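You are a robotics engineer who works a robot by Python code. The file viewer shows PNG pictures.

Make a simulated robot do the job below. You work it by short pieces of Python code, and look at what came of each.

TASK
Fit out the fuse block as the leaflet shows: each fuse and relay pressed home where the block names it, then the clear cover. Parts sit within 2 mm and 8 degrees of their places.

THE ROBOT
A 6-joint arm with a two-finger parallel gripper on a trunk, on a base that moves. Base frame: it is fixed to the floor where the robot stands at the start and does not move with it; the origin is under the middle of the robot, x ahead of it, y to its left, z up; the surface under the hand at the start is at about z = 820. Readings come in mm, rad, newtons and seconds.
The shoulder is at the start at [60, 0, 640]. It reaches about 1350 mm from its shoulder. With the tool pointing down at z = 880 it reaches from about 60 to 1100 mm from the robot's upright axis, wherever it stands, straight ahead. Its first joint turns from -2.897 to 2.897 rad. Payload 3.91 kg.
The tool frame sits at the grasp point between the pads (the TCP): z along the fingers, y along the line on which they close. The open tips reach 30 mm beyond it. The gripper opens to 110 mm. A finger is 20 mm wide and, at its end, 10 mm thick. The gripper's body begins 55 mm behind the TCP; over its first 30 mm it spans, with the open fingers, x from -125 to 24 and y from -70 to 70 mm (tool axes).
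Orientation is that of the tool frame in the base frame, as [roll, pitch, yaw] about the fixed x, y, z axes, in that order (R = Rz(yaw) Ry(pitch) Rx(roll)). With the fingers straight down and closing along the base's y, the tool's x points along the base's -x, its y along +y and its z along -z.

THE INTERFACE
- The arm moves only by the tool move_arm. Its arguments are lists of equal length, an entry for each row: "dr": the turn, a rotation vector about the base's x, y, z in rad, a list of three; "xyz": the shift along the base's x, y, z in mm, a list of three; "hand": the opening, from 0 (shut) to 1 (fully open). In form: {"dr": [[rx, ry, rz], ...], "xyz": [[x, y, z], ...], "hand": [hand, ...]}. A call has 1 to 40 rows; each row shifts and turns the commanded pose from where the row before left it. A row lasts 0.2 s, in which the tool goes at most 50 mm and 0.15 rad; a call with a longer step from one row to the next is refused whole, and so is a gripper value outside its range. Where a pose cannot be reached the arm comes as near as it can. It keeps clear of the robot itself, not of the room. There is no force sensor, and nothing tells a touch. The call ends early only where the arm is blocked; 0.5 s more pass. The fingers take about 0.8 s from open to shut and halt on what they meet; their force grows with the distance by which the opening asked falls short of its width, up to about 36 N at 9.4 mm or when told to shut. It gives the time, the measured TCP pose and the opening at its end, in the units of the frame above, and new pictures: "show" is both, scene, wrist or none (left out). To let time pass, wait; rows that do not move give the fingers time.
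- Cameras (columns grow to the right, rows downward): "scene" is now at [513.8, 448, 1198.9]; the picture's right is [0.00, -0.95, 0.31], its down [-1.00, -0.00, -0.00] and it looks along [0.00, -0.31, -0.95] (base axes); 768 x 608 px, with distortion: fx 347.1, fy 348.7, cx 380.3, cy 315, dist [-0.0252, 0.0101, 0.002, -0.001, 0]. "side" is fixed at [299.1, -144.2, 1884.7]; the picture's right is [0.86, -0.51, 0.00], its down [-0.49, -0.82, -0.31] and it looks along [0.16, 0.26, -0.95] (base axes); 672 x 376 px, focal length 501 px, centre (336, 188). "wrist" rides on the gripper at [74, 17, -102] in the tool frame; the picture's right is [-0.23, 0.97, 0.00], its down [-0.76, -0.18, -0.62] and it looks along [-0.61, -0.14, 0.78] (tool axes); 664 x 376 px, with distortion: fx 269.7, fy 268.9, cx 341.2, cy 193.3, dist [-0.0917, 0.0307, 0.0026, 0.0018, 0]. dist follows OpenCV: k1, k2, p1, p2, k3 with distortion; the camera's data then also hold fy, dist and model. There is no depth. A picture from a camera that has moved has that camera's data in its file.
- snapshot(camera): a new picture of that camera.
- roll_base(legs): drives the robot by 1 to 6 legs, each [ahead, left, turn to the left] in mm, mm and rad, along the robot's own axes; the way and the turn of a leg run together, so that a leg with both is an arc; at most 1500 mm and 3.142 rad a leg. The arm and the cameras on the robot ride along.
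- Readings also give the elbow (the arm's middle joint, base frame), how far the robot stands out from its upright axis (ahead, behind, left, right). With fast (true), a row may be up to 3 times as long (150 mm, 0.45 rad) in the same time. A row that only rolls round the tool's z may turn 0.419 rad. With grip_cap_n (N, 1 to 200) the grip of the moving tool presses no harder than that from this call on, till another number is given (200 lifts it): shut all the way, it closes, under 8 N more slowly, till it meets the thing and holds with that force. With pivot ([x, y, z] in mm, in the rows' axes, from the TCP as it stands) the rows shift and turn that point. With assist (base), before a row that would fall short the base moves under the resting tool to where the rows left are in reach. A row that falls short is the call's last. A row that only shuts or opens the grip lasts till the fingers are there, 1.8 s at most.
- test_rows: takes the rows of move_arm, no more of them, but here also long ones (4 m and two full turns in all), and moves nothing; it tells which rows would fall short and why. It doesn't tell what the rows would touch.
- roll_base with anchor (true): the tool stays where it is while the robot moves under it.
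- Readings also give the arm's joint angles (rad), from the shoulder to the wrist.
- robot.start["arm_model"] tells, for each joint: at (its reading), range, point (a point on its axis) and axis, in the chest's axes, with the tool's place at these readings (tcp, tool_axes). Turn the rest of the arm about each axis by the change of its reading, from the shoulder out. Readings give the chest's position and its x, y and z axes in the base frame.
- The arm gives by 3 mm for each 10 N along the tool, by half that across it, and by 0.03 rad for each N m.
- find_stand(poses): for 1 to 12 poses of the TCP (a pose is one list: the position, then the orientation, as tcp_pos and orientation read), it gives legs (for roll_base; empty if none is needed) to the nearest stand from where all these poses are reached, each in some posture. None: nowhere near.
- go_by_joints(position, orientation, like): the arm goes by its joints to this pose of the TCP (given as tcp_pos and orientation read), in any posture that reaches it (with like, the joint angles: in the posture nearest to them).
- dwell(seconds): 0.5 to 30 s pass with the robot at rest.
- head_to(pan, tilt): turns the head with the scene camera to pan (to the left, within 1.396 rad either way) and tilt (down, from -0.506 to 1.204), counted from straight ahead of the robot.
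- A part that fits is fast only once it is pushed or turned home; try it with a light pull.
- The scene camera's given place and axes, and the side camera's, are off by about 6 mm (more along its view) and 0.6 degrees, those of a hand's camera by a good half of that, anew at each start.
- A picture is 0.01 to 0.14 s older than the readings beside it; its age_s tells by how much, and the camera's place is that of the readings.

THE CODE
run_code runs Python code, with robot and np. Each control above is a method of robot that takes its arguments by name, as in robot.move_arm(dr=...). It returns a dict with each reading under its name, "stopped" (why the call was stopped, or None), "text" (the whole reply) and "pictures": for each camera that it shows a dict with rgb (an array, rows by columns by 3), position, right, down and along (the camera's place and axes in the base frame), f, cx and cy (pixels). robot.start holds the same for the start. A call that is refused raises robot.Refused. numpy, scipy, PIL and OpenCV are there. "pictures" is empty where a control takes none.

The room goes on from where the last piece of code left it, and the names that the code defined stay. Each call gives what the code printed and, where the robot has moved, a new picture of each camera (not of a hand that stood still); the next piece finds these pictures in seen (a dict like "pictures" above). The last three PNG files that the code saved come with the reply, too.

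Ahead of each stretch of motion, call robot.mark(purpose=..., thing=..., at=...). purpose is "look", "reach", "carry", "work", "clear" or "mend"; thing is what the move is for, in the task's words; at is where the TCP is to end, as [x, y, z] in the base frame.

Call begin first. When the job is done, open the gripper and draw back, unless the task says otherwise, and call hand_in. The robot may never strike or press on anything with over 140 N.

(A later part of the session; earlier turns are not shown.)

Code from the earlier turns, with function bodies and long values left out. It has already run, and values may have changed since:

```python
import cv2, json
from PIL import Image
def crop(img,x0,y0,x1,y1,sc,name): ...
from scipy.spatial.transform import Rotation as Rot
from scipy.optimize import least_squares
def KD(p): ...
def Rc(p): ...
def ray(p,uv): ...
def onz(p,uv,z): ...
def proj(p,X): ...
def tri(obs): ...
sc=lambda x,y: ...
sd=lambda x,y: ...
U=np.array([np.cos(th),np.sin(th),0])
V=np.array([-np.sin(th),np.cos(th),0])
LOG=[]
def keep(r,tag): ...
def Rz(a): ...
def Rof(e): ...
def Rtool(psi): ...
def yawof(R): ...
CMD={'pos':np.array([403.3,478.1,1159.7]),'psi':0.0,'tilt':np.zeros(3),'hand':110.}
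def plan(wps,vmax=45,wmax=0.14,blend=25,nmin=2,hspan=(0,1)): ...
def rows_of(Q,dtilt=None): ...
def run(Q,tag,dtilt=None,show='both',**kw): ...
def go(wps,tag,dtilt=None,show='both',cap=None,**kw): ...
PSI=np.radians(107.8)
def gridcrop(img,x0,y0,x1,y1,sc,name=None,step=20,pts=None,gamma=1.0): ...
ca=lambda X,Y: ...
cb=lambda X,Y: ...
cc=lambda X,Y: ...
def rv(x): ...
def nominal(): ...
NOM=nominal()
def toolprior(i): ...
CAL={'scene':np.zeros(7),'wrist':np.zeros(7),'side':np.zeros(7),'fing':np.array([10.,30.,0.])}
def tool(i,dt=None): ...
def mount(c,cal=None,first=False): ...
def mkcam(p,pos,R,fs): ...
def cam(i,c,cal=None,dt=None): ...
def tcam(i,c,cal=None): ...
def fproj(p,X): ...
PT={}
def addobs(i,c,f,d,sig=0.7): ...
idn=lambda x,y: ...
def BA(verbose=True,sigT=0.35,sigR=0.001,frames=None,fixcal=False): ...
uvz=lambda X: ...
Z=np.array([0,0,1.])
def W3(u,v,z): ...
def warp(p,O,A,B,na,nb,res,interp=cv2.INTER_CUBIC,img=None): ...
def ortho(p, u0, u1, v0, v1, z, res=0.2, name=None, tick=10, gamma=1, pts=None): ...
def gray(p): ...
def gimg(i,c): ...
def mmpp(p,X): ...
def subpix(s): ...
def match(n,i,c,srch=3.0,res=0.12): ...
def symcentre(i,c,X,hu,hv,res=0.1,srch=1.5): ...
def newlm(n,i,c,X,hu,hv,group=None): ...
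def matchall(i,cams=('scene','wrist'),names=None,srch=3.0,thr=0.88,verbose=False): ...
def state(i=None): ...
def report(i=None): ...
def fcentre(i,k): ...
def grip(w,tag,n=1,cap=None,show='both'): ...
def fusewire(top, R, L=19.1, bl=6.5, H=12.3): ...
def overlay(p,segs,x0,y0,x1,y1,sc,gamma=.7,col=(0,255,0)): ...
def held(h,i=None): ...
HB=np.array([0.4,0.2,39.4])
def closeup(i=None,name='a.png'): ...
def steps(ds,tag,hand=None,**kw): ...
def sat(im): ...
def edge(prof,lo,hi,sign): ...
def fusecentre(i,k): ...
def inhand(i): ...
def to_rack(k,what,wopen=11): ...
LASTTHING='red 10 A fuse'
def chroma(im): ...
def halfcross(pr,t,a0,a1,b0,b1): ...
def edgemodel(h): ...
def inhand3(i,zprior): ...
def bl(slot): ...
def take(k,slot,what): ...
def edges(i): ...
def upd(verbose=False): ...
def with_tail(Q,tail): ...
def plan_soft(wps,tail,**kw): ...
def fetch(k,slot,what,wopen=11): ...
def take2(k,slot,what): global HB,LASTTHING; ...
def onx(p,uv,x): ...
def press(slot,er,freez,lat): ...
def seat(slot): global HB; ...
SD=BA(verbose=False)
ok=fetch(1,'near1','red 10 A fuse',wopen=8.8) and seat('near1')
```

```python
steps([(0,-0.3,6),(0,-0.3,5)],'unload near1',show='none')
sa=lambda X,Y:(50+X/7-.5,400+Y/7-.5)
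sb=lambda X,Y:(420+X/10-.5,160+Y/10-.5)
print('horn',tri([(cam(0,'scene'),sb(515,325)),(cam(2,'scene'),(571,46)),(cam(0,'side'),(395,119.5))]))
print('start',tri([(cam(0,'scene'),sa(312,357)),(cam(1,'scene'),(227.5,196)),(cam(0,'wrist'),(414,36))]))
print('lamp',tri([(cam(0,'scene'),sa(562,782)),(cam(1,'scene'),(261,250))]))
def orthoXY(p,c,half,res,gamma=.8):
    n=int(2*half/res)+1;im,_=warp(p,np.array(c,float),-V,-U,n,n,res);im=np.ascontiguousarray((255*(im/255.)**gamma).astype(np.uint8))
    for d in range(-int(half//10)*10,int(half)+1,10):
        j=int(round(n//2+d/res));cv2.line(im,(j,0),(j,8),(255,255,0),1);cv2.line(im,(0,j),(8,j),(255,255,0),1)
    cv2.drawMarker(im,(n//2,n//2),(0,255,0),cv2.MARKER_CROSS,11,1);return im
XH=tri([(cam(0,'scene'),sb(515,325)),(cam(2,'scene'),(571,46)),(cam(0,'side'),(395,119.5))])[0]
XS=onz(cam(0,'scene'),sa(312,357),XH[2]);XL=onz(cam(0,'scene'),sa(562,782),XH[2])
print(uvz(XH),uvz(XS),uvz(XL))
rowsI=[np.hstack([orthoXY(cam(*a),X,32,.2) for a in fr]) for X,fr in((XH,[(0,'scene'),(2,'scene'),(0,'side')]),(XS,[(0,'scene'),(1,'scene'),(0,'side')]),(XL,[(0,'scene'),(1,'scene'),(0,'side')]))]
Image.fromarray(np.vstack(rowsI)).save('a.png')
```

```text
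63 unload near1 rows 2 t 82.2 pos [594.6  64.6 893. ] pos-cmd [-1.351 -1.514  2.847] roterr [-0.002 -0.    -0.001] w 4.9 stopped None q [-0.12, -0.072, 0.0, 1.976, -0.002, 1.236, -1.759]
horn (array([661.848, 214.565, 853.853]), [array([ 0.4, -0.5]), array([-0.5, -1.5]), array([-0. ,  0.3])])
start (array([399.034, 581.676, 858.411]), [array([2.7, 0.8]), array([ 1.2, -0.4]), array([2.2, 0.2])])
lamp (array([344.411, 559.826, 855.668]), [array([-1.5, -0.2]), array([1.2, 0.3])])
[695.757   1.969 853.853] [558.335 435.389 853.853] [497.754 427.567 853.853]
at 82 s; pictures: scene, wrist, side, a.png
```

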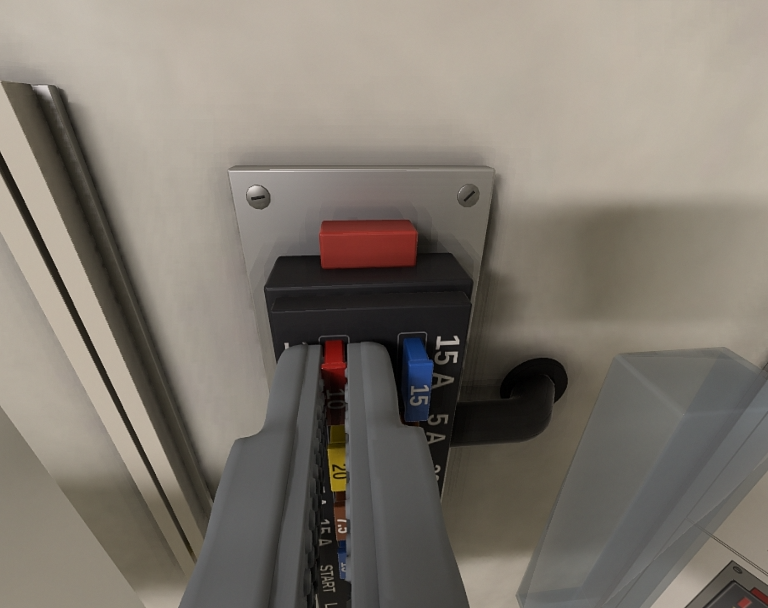

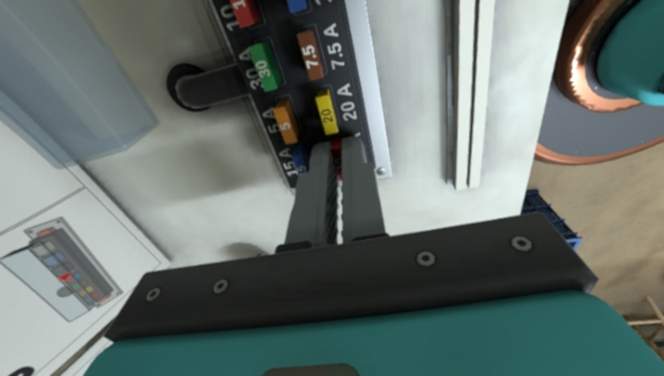

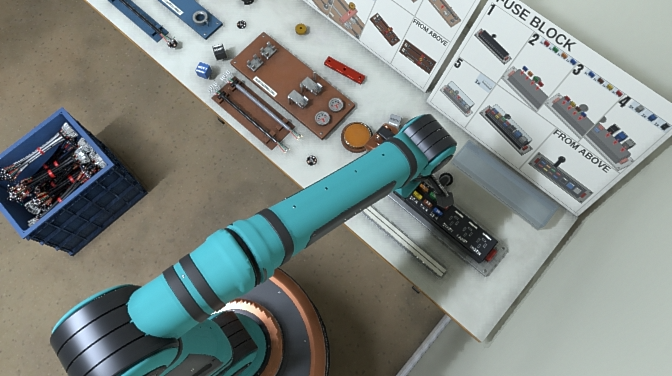

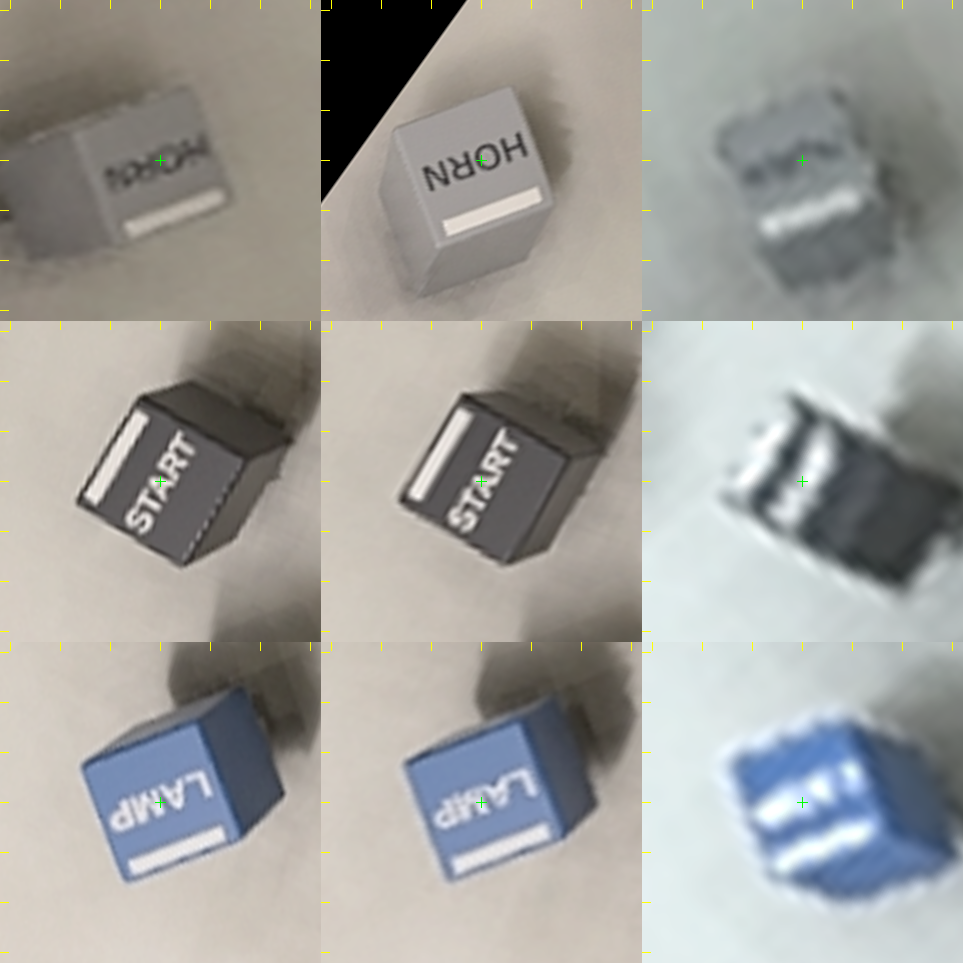

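```python
for a,b in(((541,10),(477.5,81.5)),((500,4),(458,63.5)),((448,122),(427,102)),((659,93),(577,215)),((663,31),(561.5,159.5))):
    X,r=tri([(cam(0,'scene'),a),(cam(0,'side'),b)]);print(uvz(X),r)
XH=XH+V*1.45-U*1.25;PH=PSI+np.radians(199.8-360)
c=CMD['pos'].copy()
Qh=plan([(np.r_[c[:2],925],PSI,8.8),(np.r_[(c[:2]+XH[:2])/2-U[:2]*10,945],(PSI+PH)/2,30),(np.r_[XH[:2],925],PH,46)],vmax=32,blend=12)
print(len(Qh),robot.test_rows(**rows_of(Qh))['text'])
Q2=Qh.copy();t=rows_of(np.array([Qh[0],Qh[0]+[10,0,5,-0.35,0]]));print(robot.test_rows(**t)['text'])
```

```text
[851.026 -89.186 925.85 ] [array([ 0.1, -1. ]), array([-0.2,  0.3])]
[855.049 -31.787 929.817] [array([ 0.1, -1.9]), array([-0.4,  0.6])]
[795.595 -17.352 820.512] [array([ 0. , -0.5]), array([-0.2,  0.2])]
[ 792.58  -432.21   829.834] [array([ 0.3, -0.9]), array([-0.4,  0.4])]
[ 836.646 -327.539  903.229] [array([-0.4,  1.3]), array([ 0.4, -0.5])]
25 every row is in reach
every row is in reach
at 82 s; pictures: scene, wrist, side
```

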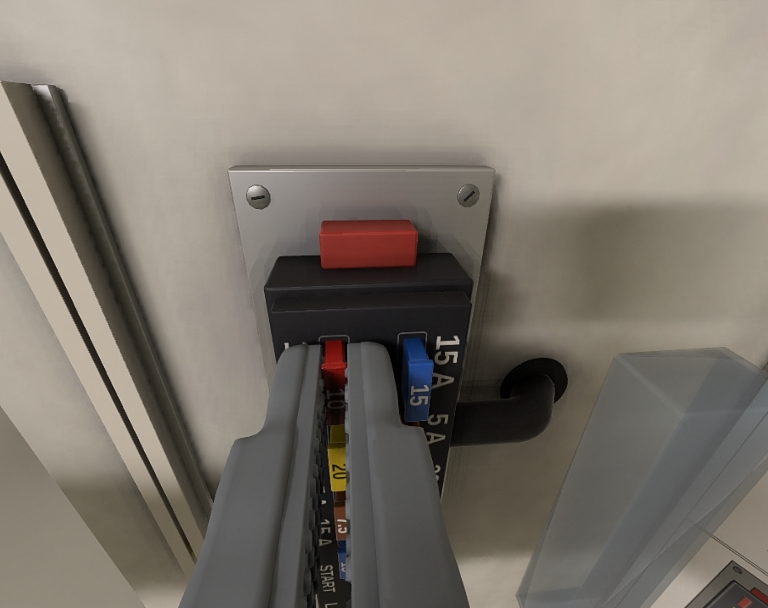

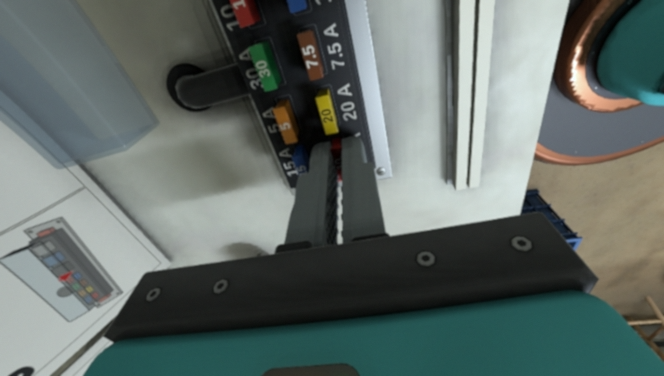

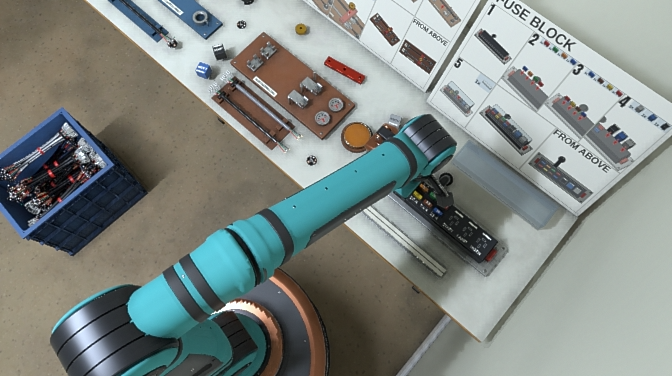

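```python
robot.mark(purpose='clear',thing='red 10 A fuse',at=[round(x) for x in CMD['pos']+Z*20])
grip(8.8,'open',show='none')
robot.mark(purpose='reach',thing='HORN relay',at=[round(XH[0]),round(XH[1]),868])
c=CMD['pos'].copy();tg=np.r_[XH[:2],912]-W3(-2,-1,1.5)
Qh=plan([(np.r_[c[:2],925],PSI,8.8),(np.r_[(c[:2]+XH[:2])/2-U[:2]*10,940],(PSI+PH)/2,30),(tg+Z*14,PH,44),(tg,PH,44)],vmax=32,blend=12)
e=run(Qh,'hover horn');upd()
```

```text
64 open rows 1 t 83.1 pos [593.7  63.9 891.9] pos-cmd [-2.251 -2.214  1.747] roterr [-0.003 -0.005  0.001] w 8.1 stopped None q [-0.12, -0.075, 0.0, 1.979, -0.002, 1.229, -1.761]
65 hover horn rows 24 t 88.6 pos [660.8 217.5 912.8] pos-cmd [-1.013  0.373  2.3  ] roterr [-0.002  0.006 -0.004] w 44.0 stopped None q [-0.347, 0.086, 0.0, 1.765, 0.0, 1.295, 1.265]
   matched {'scene': 1, 'wrist': 4} tool [695.47   5.52 912.33] off [-1.04  1.1   1.83] rot [ 0.   6.4 -4.2]
at 89 s; pictures: scene, wrist, side
```

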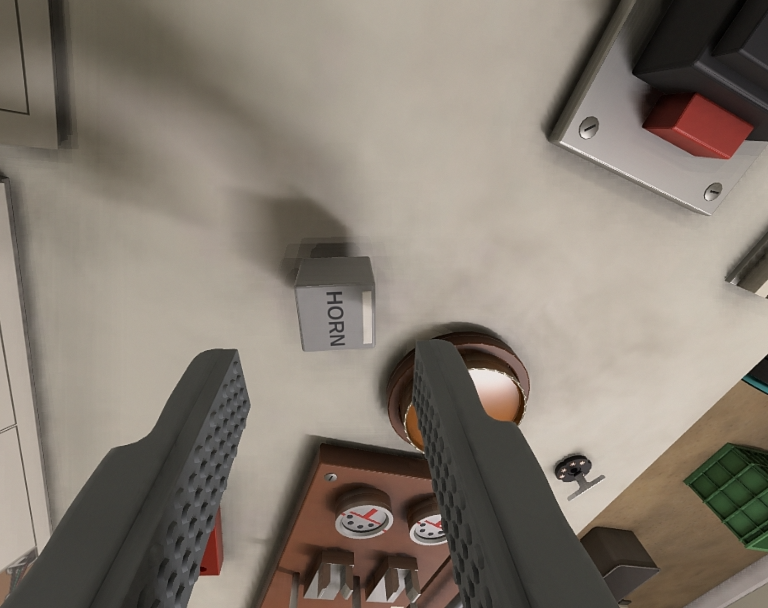

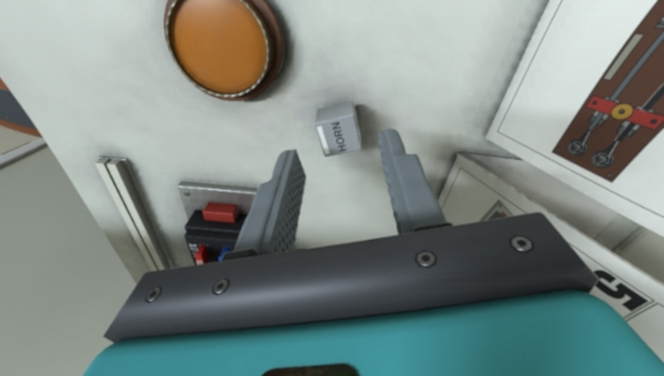

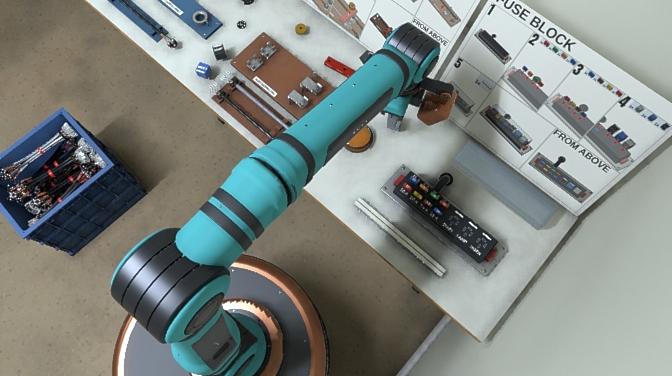

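```python
EX=np.array([1.,0,0]);EY=np.array([0,1.,0])
def tortho(i,c,O,half,res,g=False,halfy=None):
    # tool frame; picture right = -y, picture down = +x (as the scene camera sees it)
    n=2*int(half/res)+1;m=n if halfy is None else 2*int(halfy/res)+1
    return warp(tcam(i,c),np.array(O,float),-EY,EX,m,n,res,img=gimg(i,c) if g else None)[0]
def stereo(i,O,half=10.5,halfy=10.5):
    O=np.array(O,float);res=.1
    for it in range(4):
        T=cv2.GaussianBlur(tortho(i,'scene',O,half,res,True,halfy),(0,0),5);I=tortho(i,'wrist',O,half+4,res,True,halfy+4)
        dx,dy,q=subpix(cv2.matchTemplate(I,T,cv2.TM_CCOEFF_NORMED))
        Ow=O+EX*dy*res-EY*dx*res
        X,r=tri([(tcam(i,'scene'),fproj(tcam(i,'scene'),O)[0]),(tcam(i,'wrist'),fproj(tcam(i,'wrist'),Ow)[0])]);O=X
    return O,q,r
def barpose(i,O,c='scene'):
    res=.06;g=tortho(i,c,O,16,res,True);n=g.shape[0]
    ys=-(np.arange(n)-n//2)*res+O[1];xs=(np.arange(n)-n//2)*res+O[0]
    sel=(np.abs(xs-O[0])<7)
    pr=g[sel].mean(0);pr2=np.where((ys-O[1]<-6)&(ys-O[1]>-13),pr,-1);yb=ys[np.argmax(cv2.GaussianBlur(pr2.reshape(1,-1),(0,0),12).ravel())]
    pts=[]
    for x in np.arange(-8,8.1,1):
        j=np.argmin(abs(xs-O[0]-x));p=cv2.GaussianBlur(g[j-7:j+8].mean(0).reshape(1,-1),(0,0),2).ravel();d=np.gradient(p)
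        a=np.where((ys>yb+.3)&(ys<yb+3))[0];b=np.where((ys<yb-.3)&(ys>yb-2.6))[0]
        pts.append((xs[j],ys[a[np.argmax(d[a])]],ys[b[np.argmin(d[b])]]))
    pts=np.array(pts);k,y0=np.polyfit(pts[:,0]-O[0],pts[:,1:].mean(1),1);w=np.median(pts[:,1]-pts[:,2])
    line=np.array([g[j,np.argmin(abs(ys-(y0+k*(xs[j]-O[0]))))+np.arange(-8,9)].mean() for j in range(n)]);d=np.gradient(cv2.GaussianBlur(line.reshape(1,-1),(0,0),3).ravel())
    a=np.where((xs-O[0]<-7)&(xs-O[0]>-13.5))[0];b=np.where((xs-O[0]>7)&(xs-O[0]<13.5))[0]
    x0=xs[a[np.argmax(d[a])]];x1=xs[b[np.argmin(d[b])]];xc=(x0+x1)/2
    return np.array([xc,y0+k*(xc-O[0]),O[2]]),np.arctan(k),x1-x0,w
def showtop(i,O,half=20,res=.06,pts=(),name='a.png'):
    ims=[]
    for c in('scene','wrist'):
        im=np.ascontiguousarray((255*(tortho(i,c,O,half,res)/255.)**.8).astype(np.uint8));n=im.shape[0]
        for p in pts: cv2.drawMarker(im,(int(round(n//2-(p[1]-O[1])/res)),int(round(n//2+(p[0]-O[0])/res))),(0,255,0),cv2.MARKER_CROSS,13,1)
        ims.append(im)
    Image.fromarray(np.hstack(ims)).save(name)
i=len(LOG)-1;t,R=tool(i);O=R.T@(XH-t);print(O)
O,q,r=stereo(i,O);print(O,q,r,'world',uvz(t+R@O))
B,ang,L,w=barpose(i,O);print(B,np.degrees(ang),L,w)
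showtop(i,O,pts=[O,B]+[O+[a*12.5,b*12.5,0] for a in(-1,1) for b in(-1,1)])
a=gridcrop(LOG[i]['pics']['scene']['rgb'],270,225,400,365,5,gamma=.8);b=gridcrop(LOG[i]['pics']['wrist']['rgb'],305,92,375,162,10,gamma=.8)
Image.fromarray(np.hstack([a,b])).save('b.png')
```

```text
[-1.784 -1.258 58.48 ]
[-2.9   -4.291 55.547] 0.9691997 [array([2.2, 0.3]), array([ 1.1, -0.1])] world [692.042   1.353 856.802]
[ -1.73  -10.324  55.547] -0.17704434619585482 20.099999999999998 3.0599999999999987
at 89 s; pictures: a.png, b.png
```

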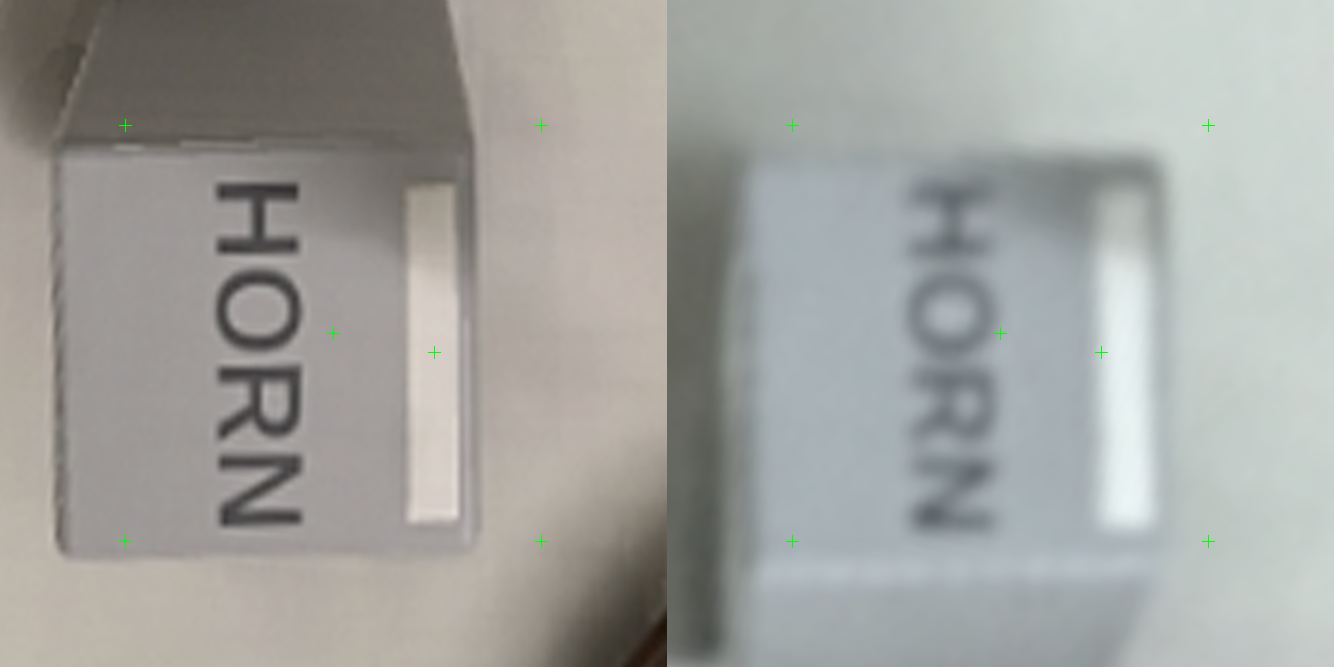

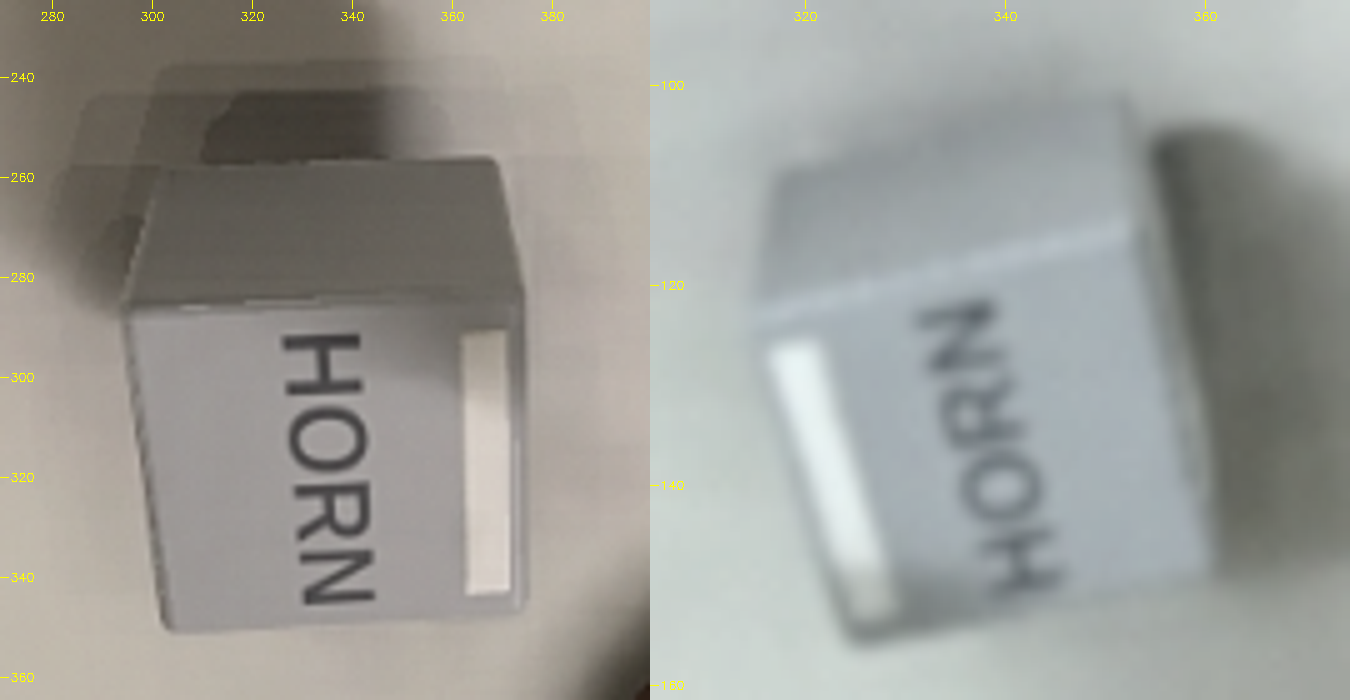

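```python
i=len(LOG)-1
for j in(3,5,20,43,60,65):
    e=LOG[j];R=Rof(e);p=e['pics']['scene'];w=e['pics']['wrist']
    print(j,R.T@(p['position']-e['pos']),Rot.from_matrix(NOM['scene'][1].T@R.T@Rc(p)).as_rotvec()*1000,p['age_s'],w['age_s'])
for c in('scene','wrist'):
    a=gimg(i,c);b=gray(dict(seen[c]));print(c,np.abs(a-b).mean())
    if c=='scene': T=a[280:355,290:380];I=b[275:360,285:385]
    else: T=a[100:158,312:365];I=b[95:163,307:370]
    print(' shift',subpix(cv2.matchTemplate(I,T,cv2.TM_CCOEFF_NORMED)))
hx,tz,wo=CAL['fing'];w=LOG[i]['w']
tips=[[a*hx,b*(w/2+wo),tz] for a in(-1,1) for b in(-1,1)]
a=gridcrop(LOG[i]['pics']['scene']['rgb'],215,330,445,415,6,pts=fproj(tcam(i,'scene'),tips),gamma=.7)
b=gridcrop(LOG[i]['pics']['wrist']['rgb'],280,120,395,190,12,pts=fproj(tcam(i,'wrist'),tips),gamma=.7)
Image.fromarray(np.vstack([a,b])).save('a.png');print(CAL)
```

```text
3 [-58.491  -7.138 -34.551] [-1.249 -0.988  1.059] 0.04 0.013
5 [-58.813  -7.841 -36.105] [ 0.134 -0.585  1.602] 0.046 0.02
20 [-58.895  -6.479 -34.028] [-0.549 -0.648  1.234] 0.046 0.019
43 [-59.073  -8.23  -35.148] [-1.664  0.012  2.451] 0.032 0.039
60 [-58.523  -7.987 -34.797] [-1.02  -1.419  0.667] 0.027 0.034
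65 [-58.444  -8.261 -34.171] [-0.631  0.383  0.881] 0.028 0.035
scene 0.7438184
 shift (np.float64(-0.0008187099592760205), np.float64(-0.005939148832112551), np.float32(0.99953353))
wrist 8.672064
 shift (np.float64(0.0072013577446341515), np.float64(0.004003416281193495), np.float32(0.9995037))
{'scene': array([-2.324,  3.654, -9.677,  0.006,  0.018, -0.003, -0.001]), 'wrist': array([ 0.128, -0.775, -1.977,  0.005,  0.003, -0.003,  0.004]), 'side': array([ 1.27 ,  1.861,  0.223,  0.001, -0.005, -0.004, -0.   ]), 'fing': array([ 9.363, 29.906,  0.94 ])}
at 89 s; pictures: a.png
```

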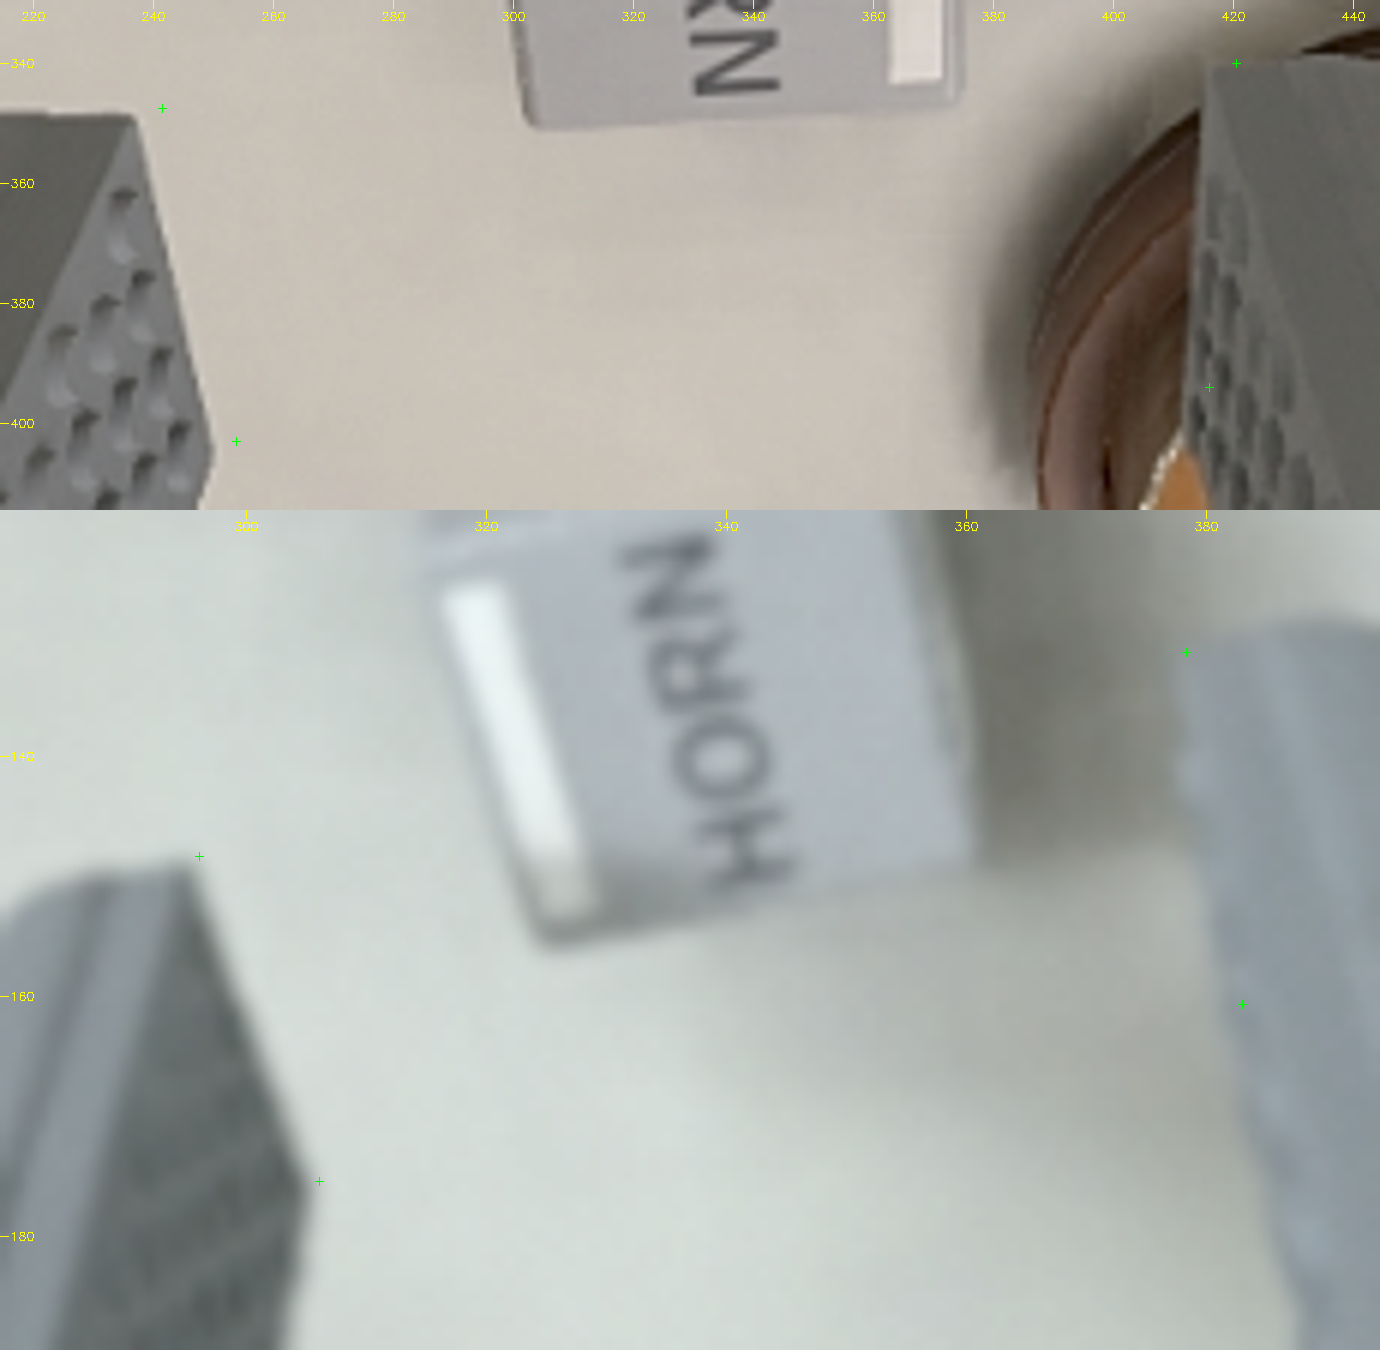

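```python
HP={}
PIV=np.array([0,0,-125.])
def hmount(i,c,cal):
    mt,mR=mount(c,cal,first=(i==0 and c=='scene'))
    if c=='scene' and i in HP:
        Rp=rv([HP[i],0,0]);mt=PIV+Rp@(mt-PIV);mR=Rp@mR
    return mt,mR
def cam(i,c,cal=None,dt=None):
    cal=cal or CAL
    if c=='side':
        p=LOG[i]['pics'][c];d=cal[c];R=Rc(p);return mkcam(p,p['position']+R@d[:3],R@rv(d[3:6]),d[6])
    t,R=tool(i,dt);mt,mR=hmount(i,c,cal)
    return mkcam(LOG[i]['pics'][c],t+R@mt,R@mR,cal[c][6])
def tcam(i,c,cal=None):
    cal=cal or CAL;mt,mR=hmount(i,c,cal);return mkcam(LOG[i]['pics'][c],mt,mR,cal[c][6])
def stereo(i,O,half=10.5,halfy=10.5,fitpan=True):
    O=np.array(O,float);res=.1;HP.setdefault(i,HP.get(max([j for j in HP if j<i],default=-1),0.))
    for it in range(5):
        T=cv2.GaussianBlur(tortho(i,'scene',O,half,res,True,halfy),(0,0),5);I=tortho(i,'wrist',O,half+4,res,True,halfy+4)
        dx,dy,q=subpix(cv2.matchTemplate(I,T,cv2.TM_CCOEFF_NORMED))
        us=fproj(tcam(i,'scene'),O)[0];uw=fproj(tcam(i,'wrist'),O+EX*dy*res-EY*dx*res)[0]
        def f(x):
            HP[i]=x[3]/1000;return np.r_[fproj(tcam(i,'scene'),x[:3])[0]-us,fproj(tcam(i,'wrist'),x[:3])[0]-uw]
        x=least_squares(f,np.r_[O,HP[i]*1000]).x;f(x);O=np.array([O[0],O[1],x[2]])
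    return O,q
def relay(i,O,verbose=True):
    O=np.array(O,float)
    for it in range(2):
        O,q=stereo(i,O,halfy=11);B,ang,L,w=barpose(i,O);O=B+10.05*np.array([-np.sin(ang),np.cos(ang),0])
    if verbose: print('relay top in tool',O,'ang deg %.2f'%np.degrees(ang),'bar %.1f x %.1f'%(L,w),'ncc %.2f'%q,'pan slack mrad %.1f'%(HP[i]*1000))
    return O,ang
i=len(LOG)-1
O,ang=relay(i,[-1.7,-1,55.5]);upd();t,R=tool(i);print('world',uvz(t+R@O))
showtop(i,O,pts=[O]+[O+[a*12.5,b*12.5,0] for a in(-1,1) for b in(-1,1)])
print(fproj(tcam(i,'scene'),tips))
# body height from the near face's lower edge
p=tcam(i,'scene');print('near face lower edge',onx(p,[(305,257.5),(365,256)],O[0]-12.5),'table z',onz(cam(0,'side'),[(485,341)],820))
```

```text
relay top in tool [-1.491 -1.779 55.712] ang deg -0.49 bar 20.1 x 2.9 ncc 0.98 pan slack mrad 8.5
   matched {'scene': 1, 'wrist': 4} tool [695.5    5.5  912.15] off [-1.01  1.08  1.65] rot [ 0.1  6.1 -4.2]
world [693.978   3.506 856.449]
[[415.5   339.992]
 [236.044 348.36 ]
 [411.393 393.962]
 [249.002 403.825]]
near face lower edge [[-13.991   9.794  81.546]
 [-13.991 -12.901  81.609]] table z [ 565.753 -282.463  820.   ]
at 89 s; pictures: a.png
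```

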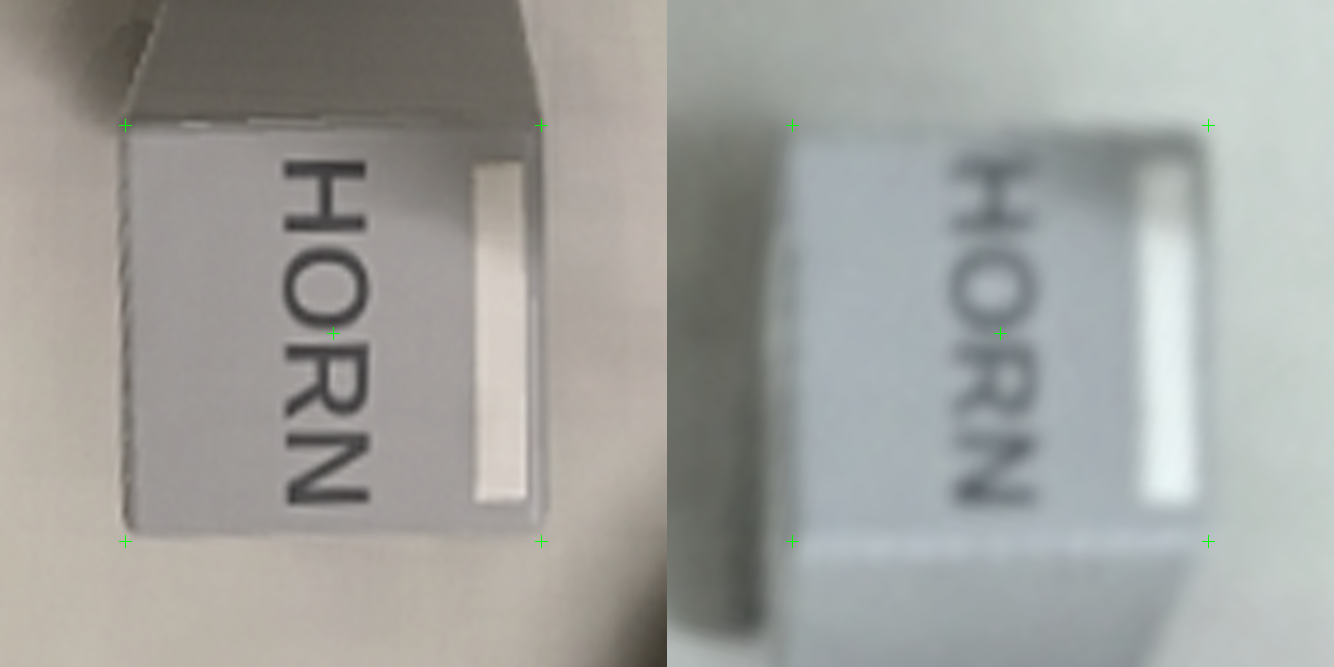

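```python
def descend_relay(tag,O,ang,depth=18,wopen=33):
    t,R=tool(len(LOG)-1);d=R@O-R@np.array([0,0,30.-depth]);psi=CMD['psi']-ang
    c=CMD['pos'].copy();tg=c+d
    Q=plan_soft([(np.r_[tg[:2],c[2]+d[2]*.4],psi,wopen+3),(tg,psi,wopen)],[5,2],vmax=16,blend=6)
    run(Q,'at '+tag);i=len(LOG)-1;O2,a2=relay(i,[0,0,30-depth]);return O2,a2
O,ang=descend_relay('horn',O,ang)
if abs(O[1])<1.5 and abs(O[0])<2.5 and abs(O[2]-12)<2:
    e=grip(0,'shut horn');O,ang=relay(len(LOG)-1,O)
showtop(len(LOG)-1,O,pts=[O]+[O+[a*12.5,b*12.5,0] for a in(-1,1) for b in(-1,1)])
```

```text
66 at horn rows 6 t 90.4 pos [658.7 216.3 869.1] pos-cmd [-2.346  1.514  2.304] roterr [-0.004  0.009 -0.003] w 32.6 stopped None q [-0.346, 0.101, 0.0, 1.829, -0.002, 1.218, 1.253]
relay top in tool [-0.362  0.24  12.113] ang deg 0.08 bar 19.9 x 2.8 ncc 0.98 pan slack mrad 11.3
67 shut horn rows 1 t 91.4 pos [658.8 216.4 868.6] pos-cmd [-2.246  1.614  1.804] roterr [-0.004  0.009 -0.003] w 24.6 stopped None q [-0.346, 0.101, 0.0, 1.827, -0.002, 1.218, 1.253]
relay top in tool [-0.613  5.325 11.652] ang deg -0.45 bar 26.0 x 4.9 ncc 0.77 pan slack mrad 11.2
at 91 s; pictures: scene, wrist, side, a.png
```

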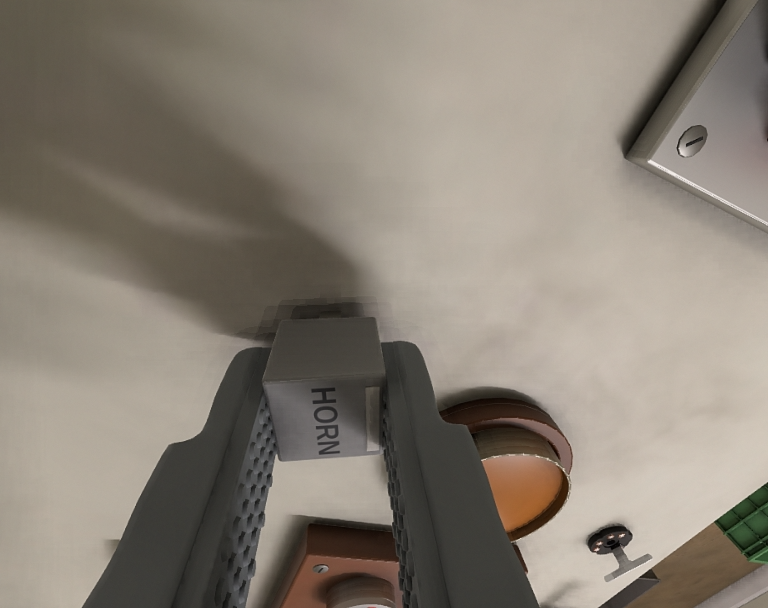

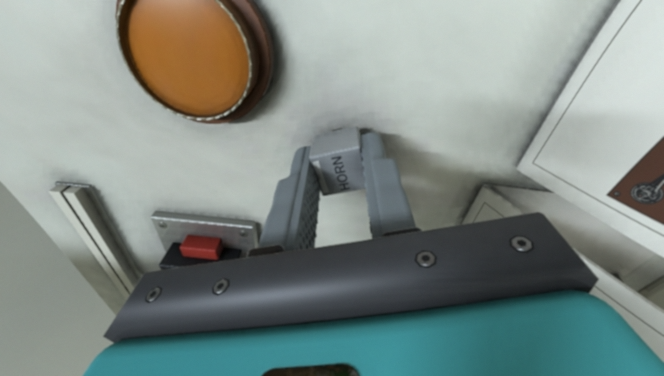

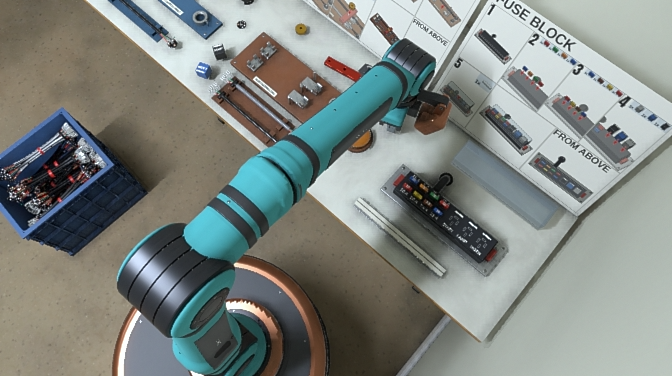

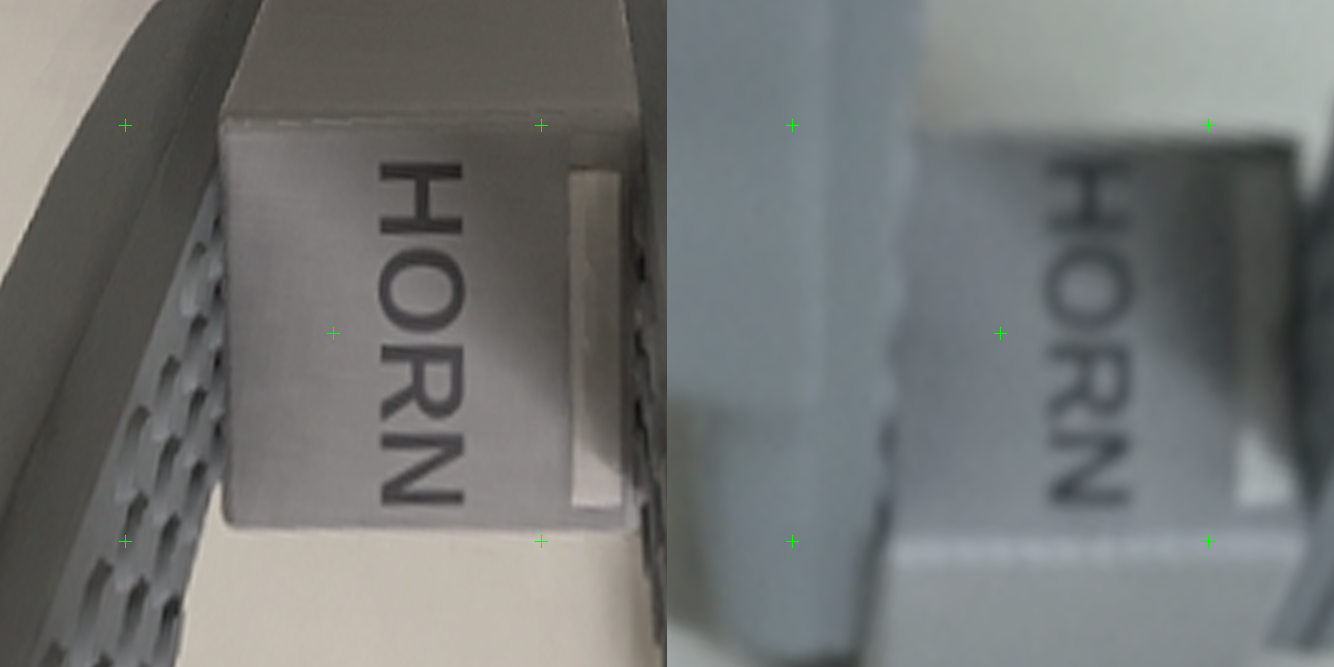

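```python
def hp(g,s=25): return g/(cv2.GaussianBlur(g,(0,0),s)+5)
RT={}
def settemplate(i,O,ang):
    A=np.array([np.cos(ang),np.sin(ang),0]);Bv=np.array([-np.sin(ang),np.cos(ang),0])
    g=warp(tcam(i,'scene'),np.array(O,float),-Bv,A,301,301,.1,img=gimg(i,'scene'))[0]
    RT['T']=hp(g);RT['Tw']=hp(cv2.GaussianBlur(g,(0,0),5))
def track(i,O,verbose=True):
    O=np.array(O,float);res=.1;HP.setdefault(i,HP.get(max([j for j in HP if j<i],default=-1),0.));ang=0
    for it in range(3):
        obs={};qs=[]
        for c,T in(('scene',RT['T']),('wrist',RT['Tw'])):
            I=hp(tortho(i,c,O,15.05,res,True));dx,dy,q=subpix(cv2.matchTemplate(I[20:-20,60:-60],T[50:-50,105:-105],cv2.TM_CCOEFF_NORMED))
            obs[c]=fproj(tcam(i,c),O+EX*dy*res-EY*dx*res)[0];qs.append(round(float(q),2))
        def f(x):
            HP[i]=x[3]/1000;return np.r_[fproj(tcam(i,'scene'),x[:3])[0]-obs['scene'],fproj(tcam(i,'wrist'),x[:3])[0]-obs['wrist']]
        x=least_squares(f,np.r_[O,HP[i]*1000]).x;f(x);O=x[:3]
    I=hp(tortho(i,'scene',O,15.05,res,True));T=RT['T']
    a=subpix(cv2.matchTemplate(I[35:165,85:-85],T[45:155,100:-100],cv2.TM_CCOEFF_NORMED));b=subpix(cv2.matchTemplate(I[135:265,85:-85],T[145:255,100:-100],cv2.TM_CCOEFF_NORMED))
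    ang=np.arctan2(-(b[0]-a[0]),100) if a and b else np.nan
    if verbose: print('   relay top in tool',O.round(2),'ang deg %.2f'%np.degrees(ang),'ncc',qs,'pan slack %.1f'%(HP[i]*1000))
    return O,ang
O66,a66=relay(66,[0,0,12]);settemplate(66,O66,a66)
track(65,[-1.5,-1.8,55.7]);track(66,O66);O,ang=track(67,O66)
zb=PT['bar1'][2]
HOLE={}
for k,frs in((1,[(4,'scene'),(15,'scene'),(38,'scene'),(7,'wrist'),(40,'wrist')]),(2,[(15,'scene'),(16,'scene'),(52,'scene'),(40,'wrist')]),(3,[(15,'scene'),(16,'scene'),(52,'scene'),(15,'wrist')])):
    c0=W3(596.3,-238.8-36*(k-1),zb)
    for i_,c in frs:
        out=[]
        for du,dv,hu,hv in((8.5,0,3,6),(0,8.4,6,3),(0,-8.4,6,3),(-8.4,0,6,3)):
            try:
                X,q=symcentre(i_,c,c0+U*du+V*dv,hu,hv,srch=1.0);out.append((*uvz(X)[:2].round(2),round(float(q),2)))
            except Exception as ex: out.append(None)
        print(k,i_,c,[None if o is None else tuple(float(x) for x in o) for o in out])
print([uvz(PT[n]) for n in('far1','far4','near1','near4','bar1','bar2','bar3')])
a=ortho(cam(15,'scene'),565,630,-345,-215,zb,0.1,gamma=.6,tick=5);b=ortho(cam(52,'scene'),565,630,-345,-215,zb,0.1,gamma=.6,tick=5)
Image.fromarray(np.vstack([a,b])).save('a.png')
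```

```text
relay top in tool [-0.362  0.24  12.113] ang deg 0.08 bar 19.9 x 2.8 ncc 0.98 pan slack mrad 11.3
   relay top in tool [-1.31 -1.74 55.74] ang deg -0.58 ncc [0.97, 0.96] pan slack 8.7
   relay top in tool [-0.36  0.26 12.12] ang deg 0.07 ncc [1.0, 0.97] pan slack 11.1
   relay top in tool [-0.37 -0.31 11.62] ang deg -0.24 ncc [0.97, 0.89] pan slack 10.8
1 4 scene [(604.96, -239.71, 0.98), (596.83, -231.27, 0.99), (596.89, -248.06, 0.96), (588.31, -239.7, 0.97)]
1 15 scene [None, (597.62, -230.18, 0.0), (596.76, -247.54, 0.71), (588.36, -239.12, 0.99)]
1 38 scene [(605.17, -239.6, 0.99), (597.04, -231.16, 0.98), (597.08, -248.02, 0.98), (588.52, -239.59, 0.97)]
1 7 wrist [(604.48, -238.86, 0.97), (596.37, -230.5, 0.97), (596.39, -247.26, 0.96), (587.94, -238.9, 0.98)]
1 40 wrist [(604.54, -238.92, 0.98), (596.44, -230.5, 0.87), (596.44, -247.32, 0.99), (587.94, -238.9, 0.96)]
2 15 scene [(605.05, -275.36, 0.99), (596.95, -266.93, 0.99), (596.98, -283.79, 0.98), (588.45, -275.38, 0.98)]
2 16 scene [None, (595.37, -267.05, 0.61), (597.15, -283.94, 0.98), (588.58, -275.49, 0.99)]
2 52 scene [(605.24, -275.71, 0.99), (597.12, -267.26, 0.97), (597.16, -284.16, 0.98), (588.61, -275.71, 0.98)]
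2 40 wrist [(604.56, -275.04, 0.99), (596.47, -266.65, 0.97), None, (588.05, -275.04, 0.87)]
3 15 scene [(605.16, -311.66, 0.98), (597.05, -303.23, 0.98), (597.09, -320.08, 0.99), (588.54, -311.7, 0.99)]
3 16 scene [None, None, None, None]
3 52 scene [None, None, None, None]
3 15 wrist [(604.86, -310.84, 0.97), (596.83, -302.52, 0.97), (596.83, -319.29, 0.99), (588.35, -310.89, 0.99)]
[array([ 606.764, -120.876,  860.084]), array([ 606.804, -201.933,  860.18 ]), array([ 585.718, -120.906,  860.135]), array([ 585.795, -201.99 ,  860.186]), array([ 614.888, -238.983,  859.967]), array([ 614.888, -274.954,  860.016]), array([ 614.903, -310.771,  860.059])]
at 91 s; pictures: a.png
```

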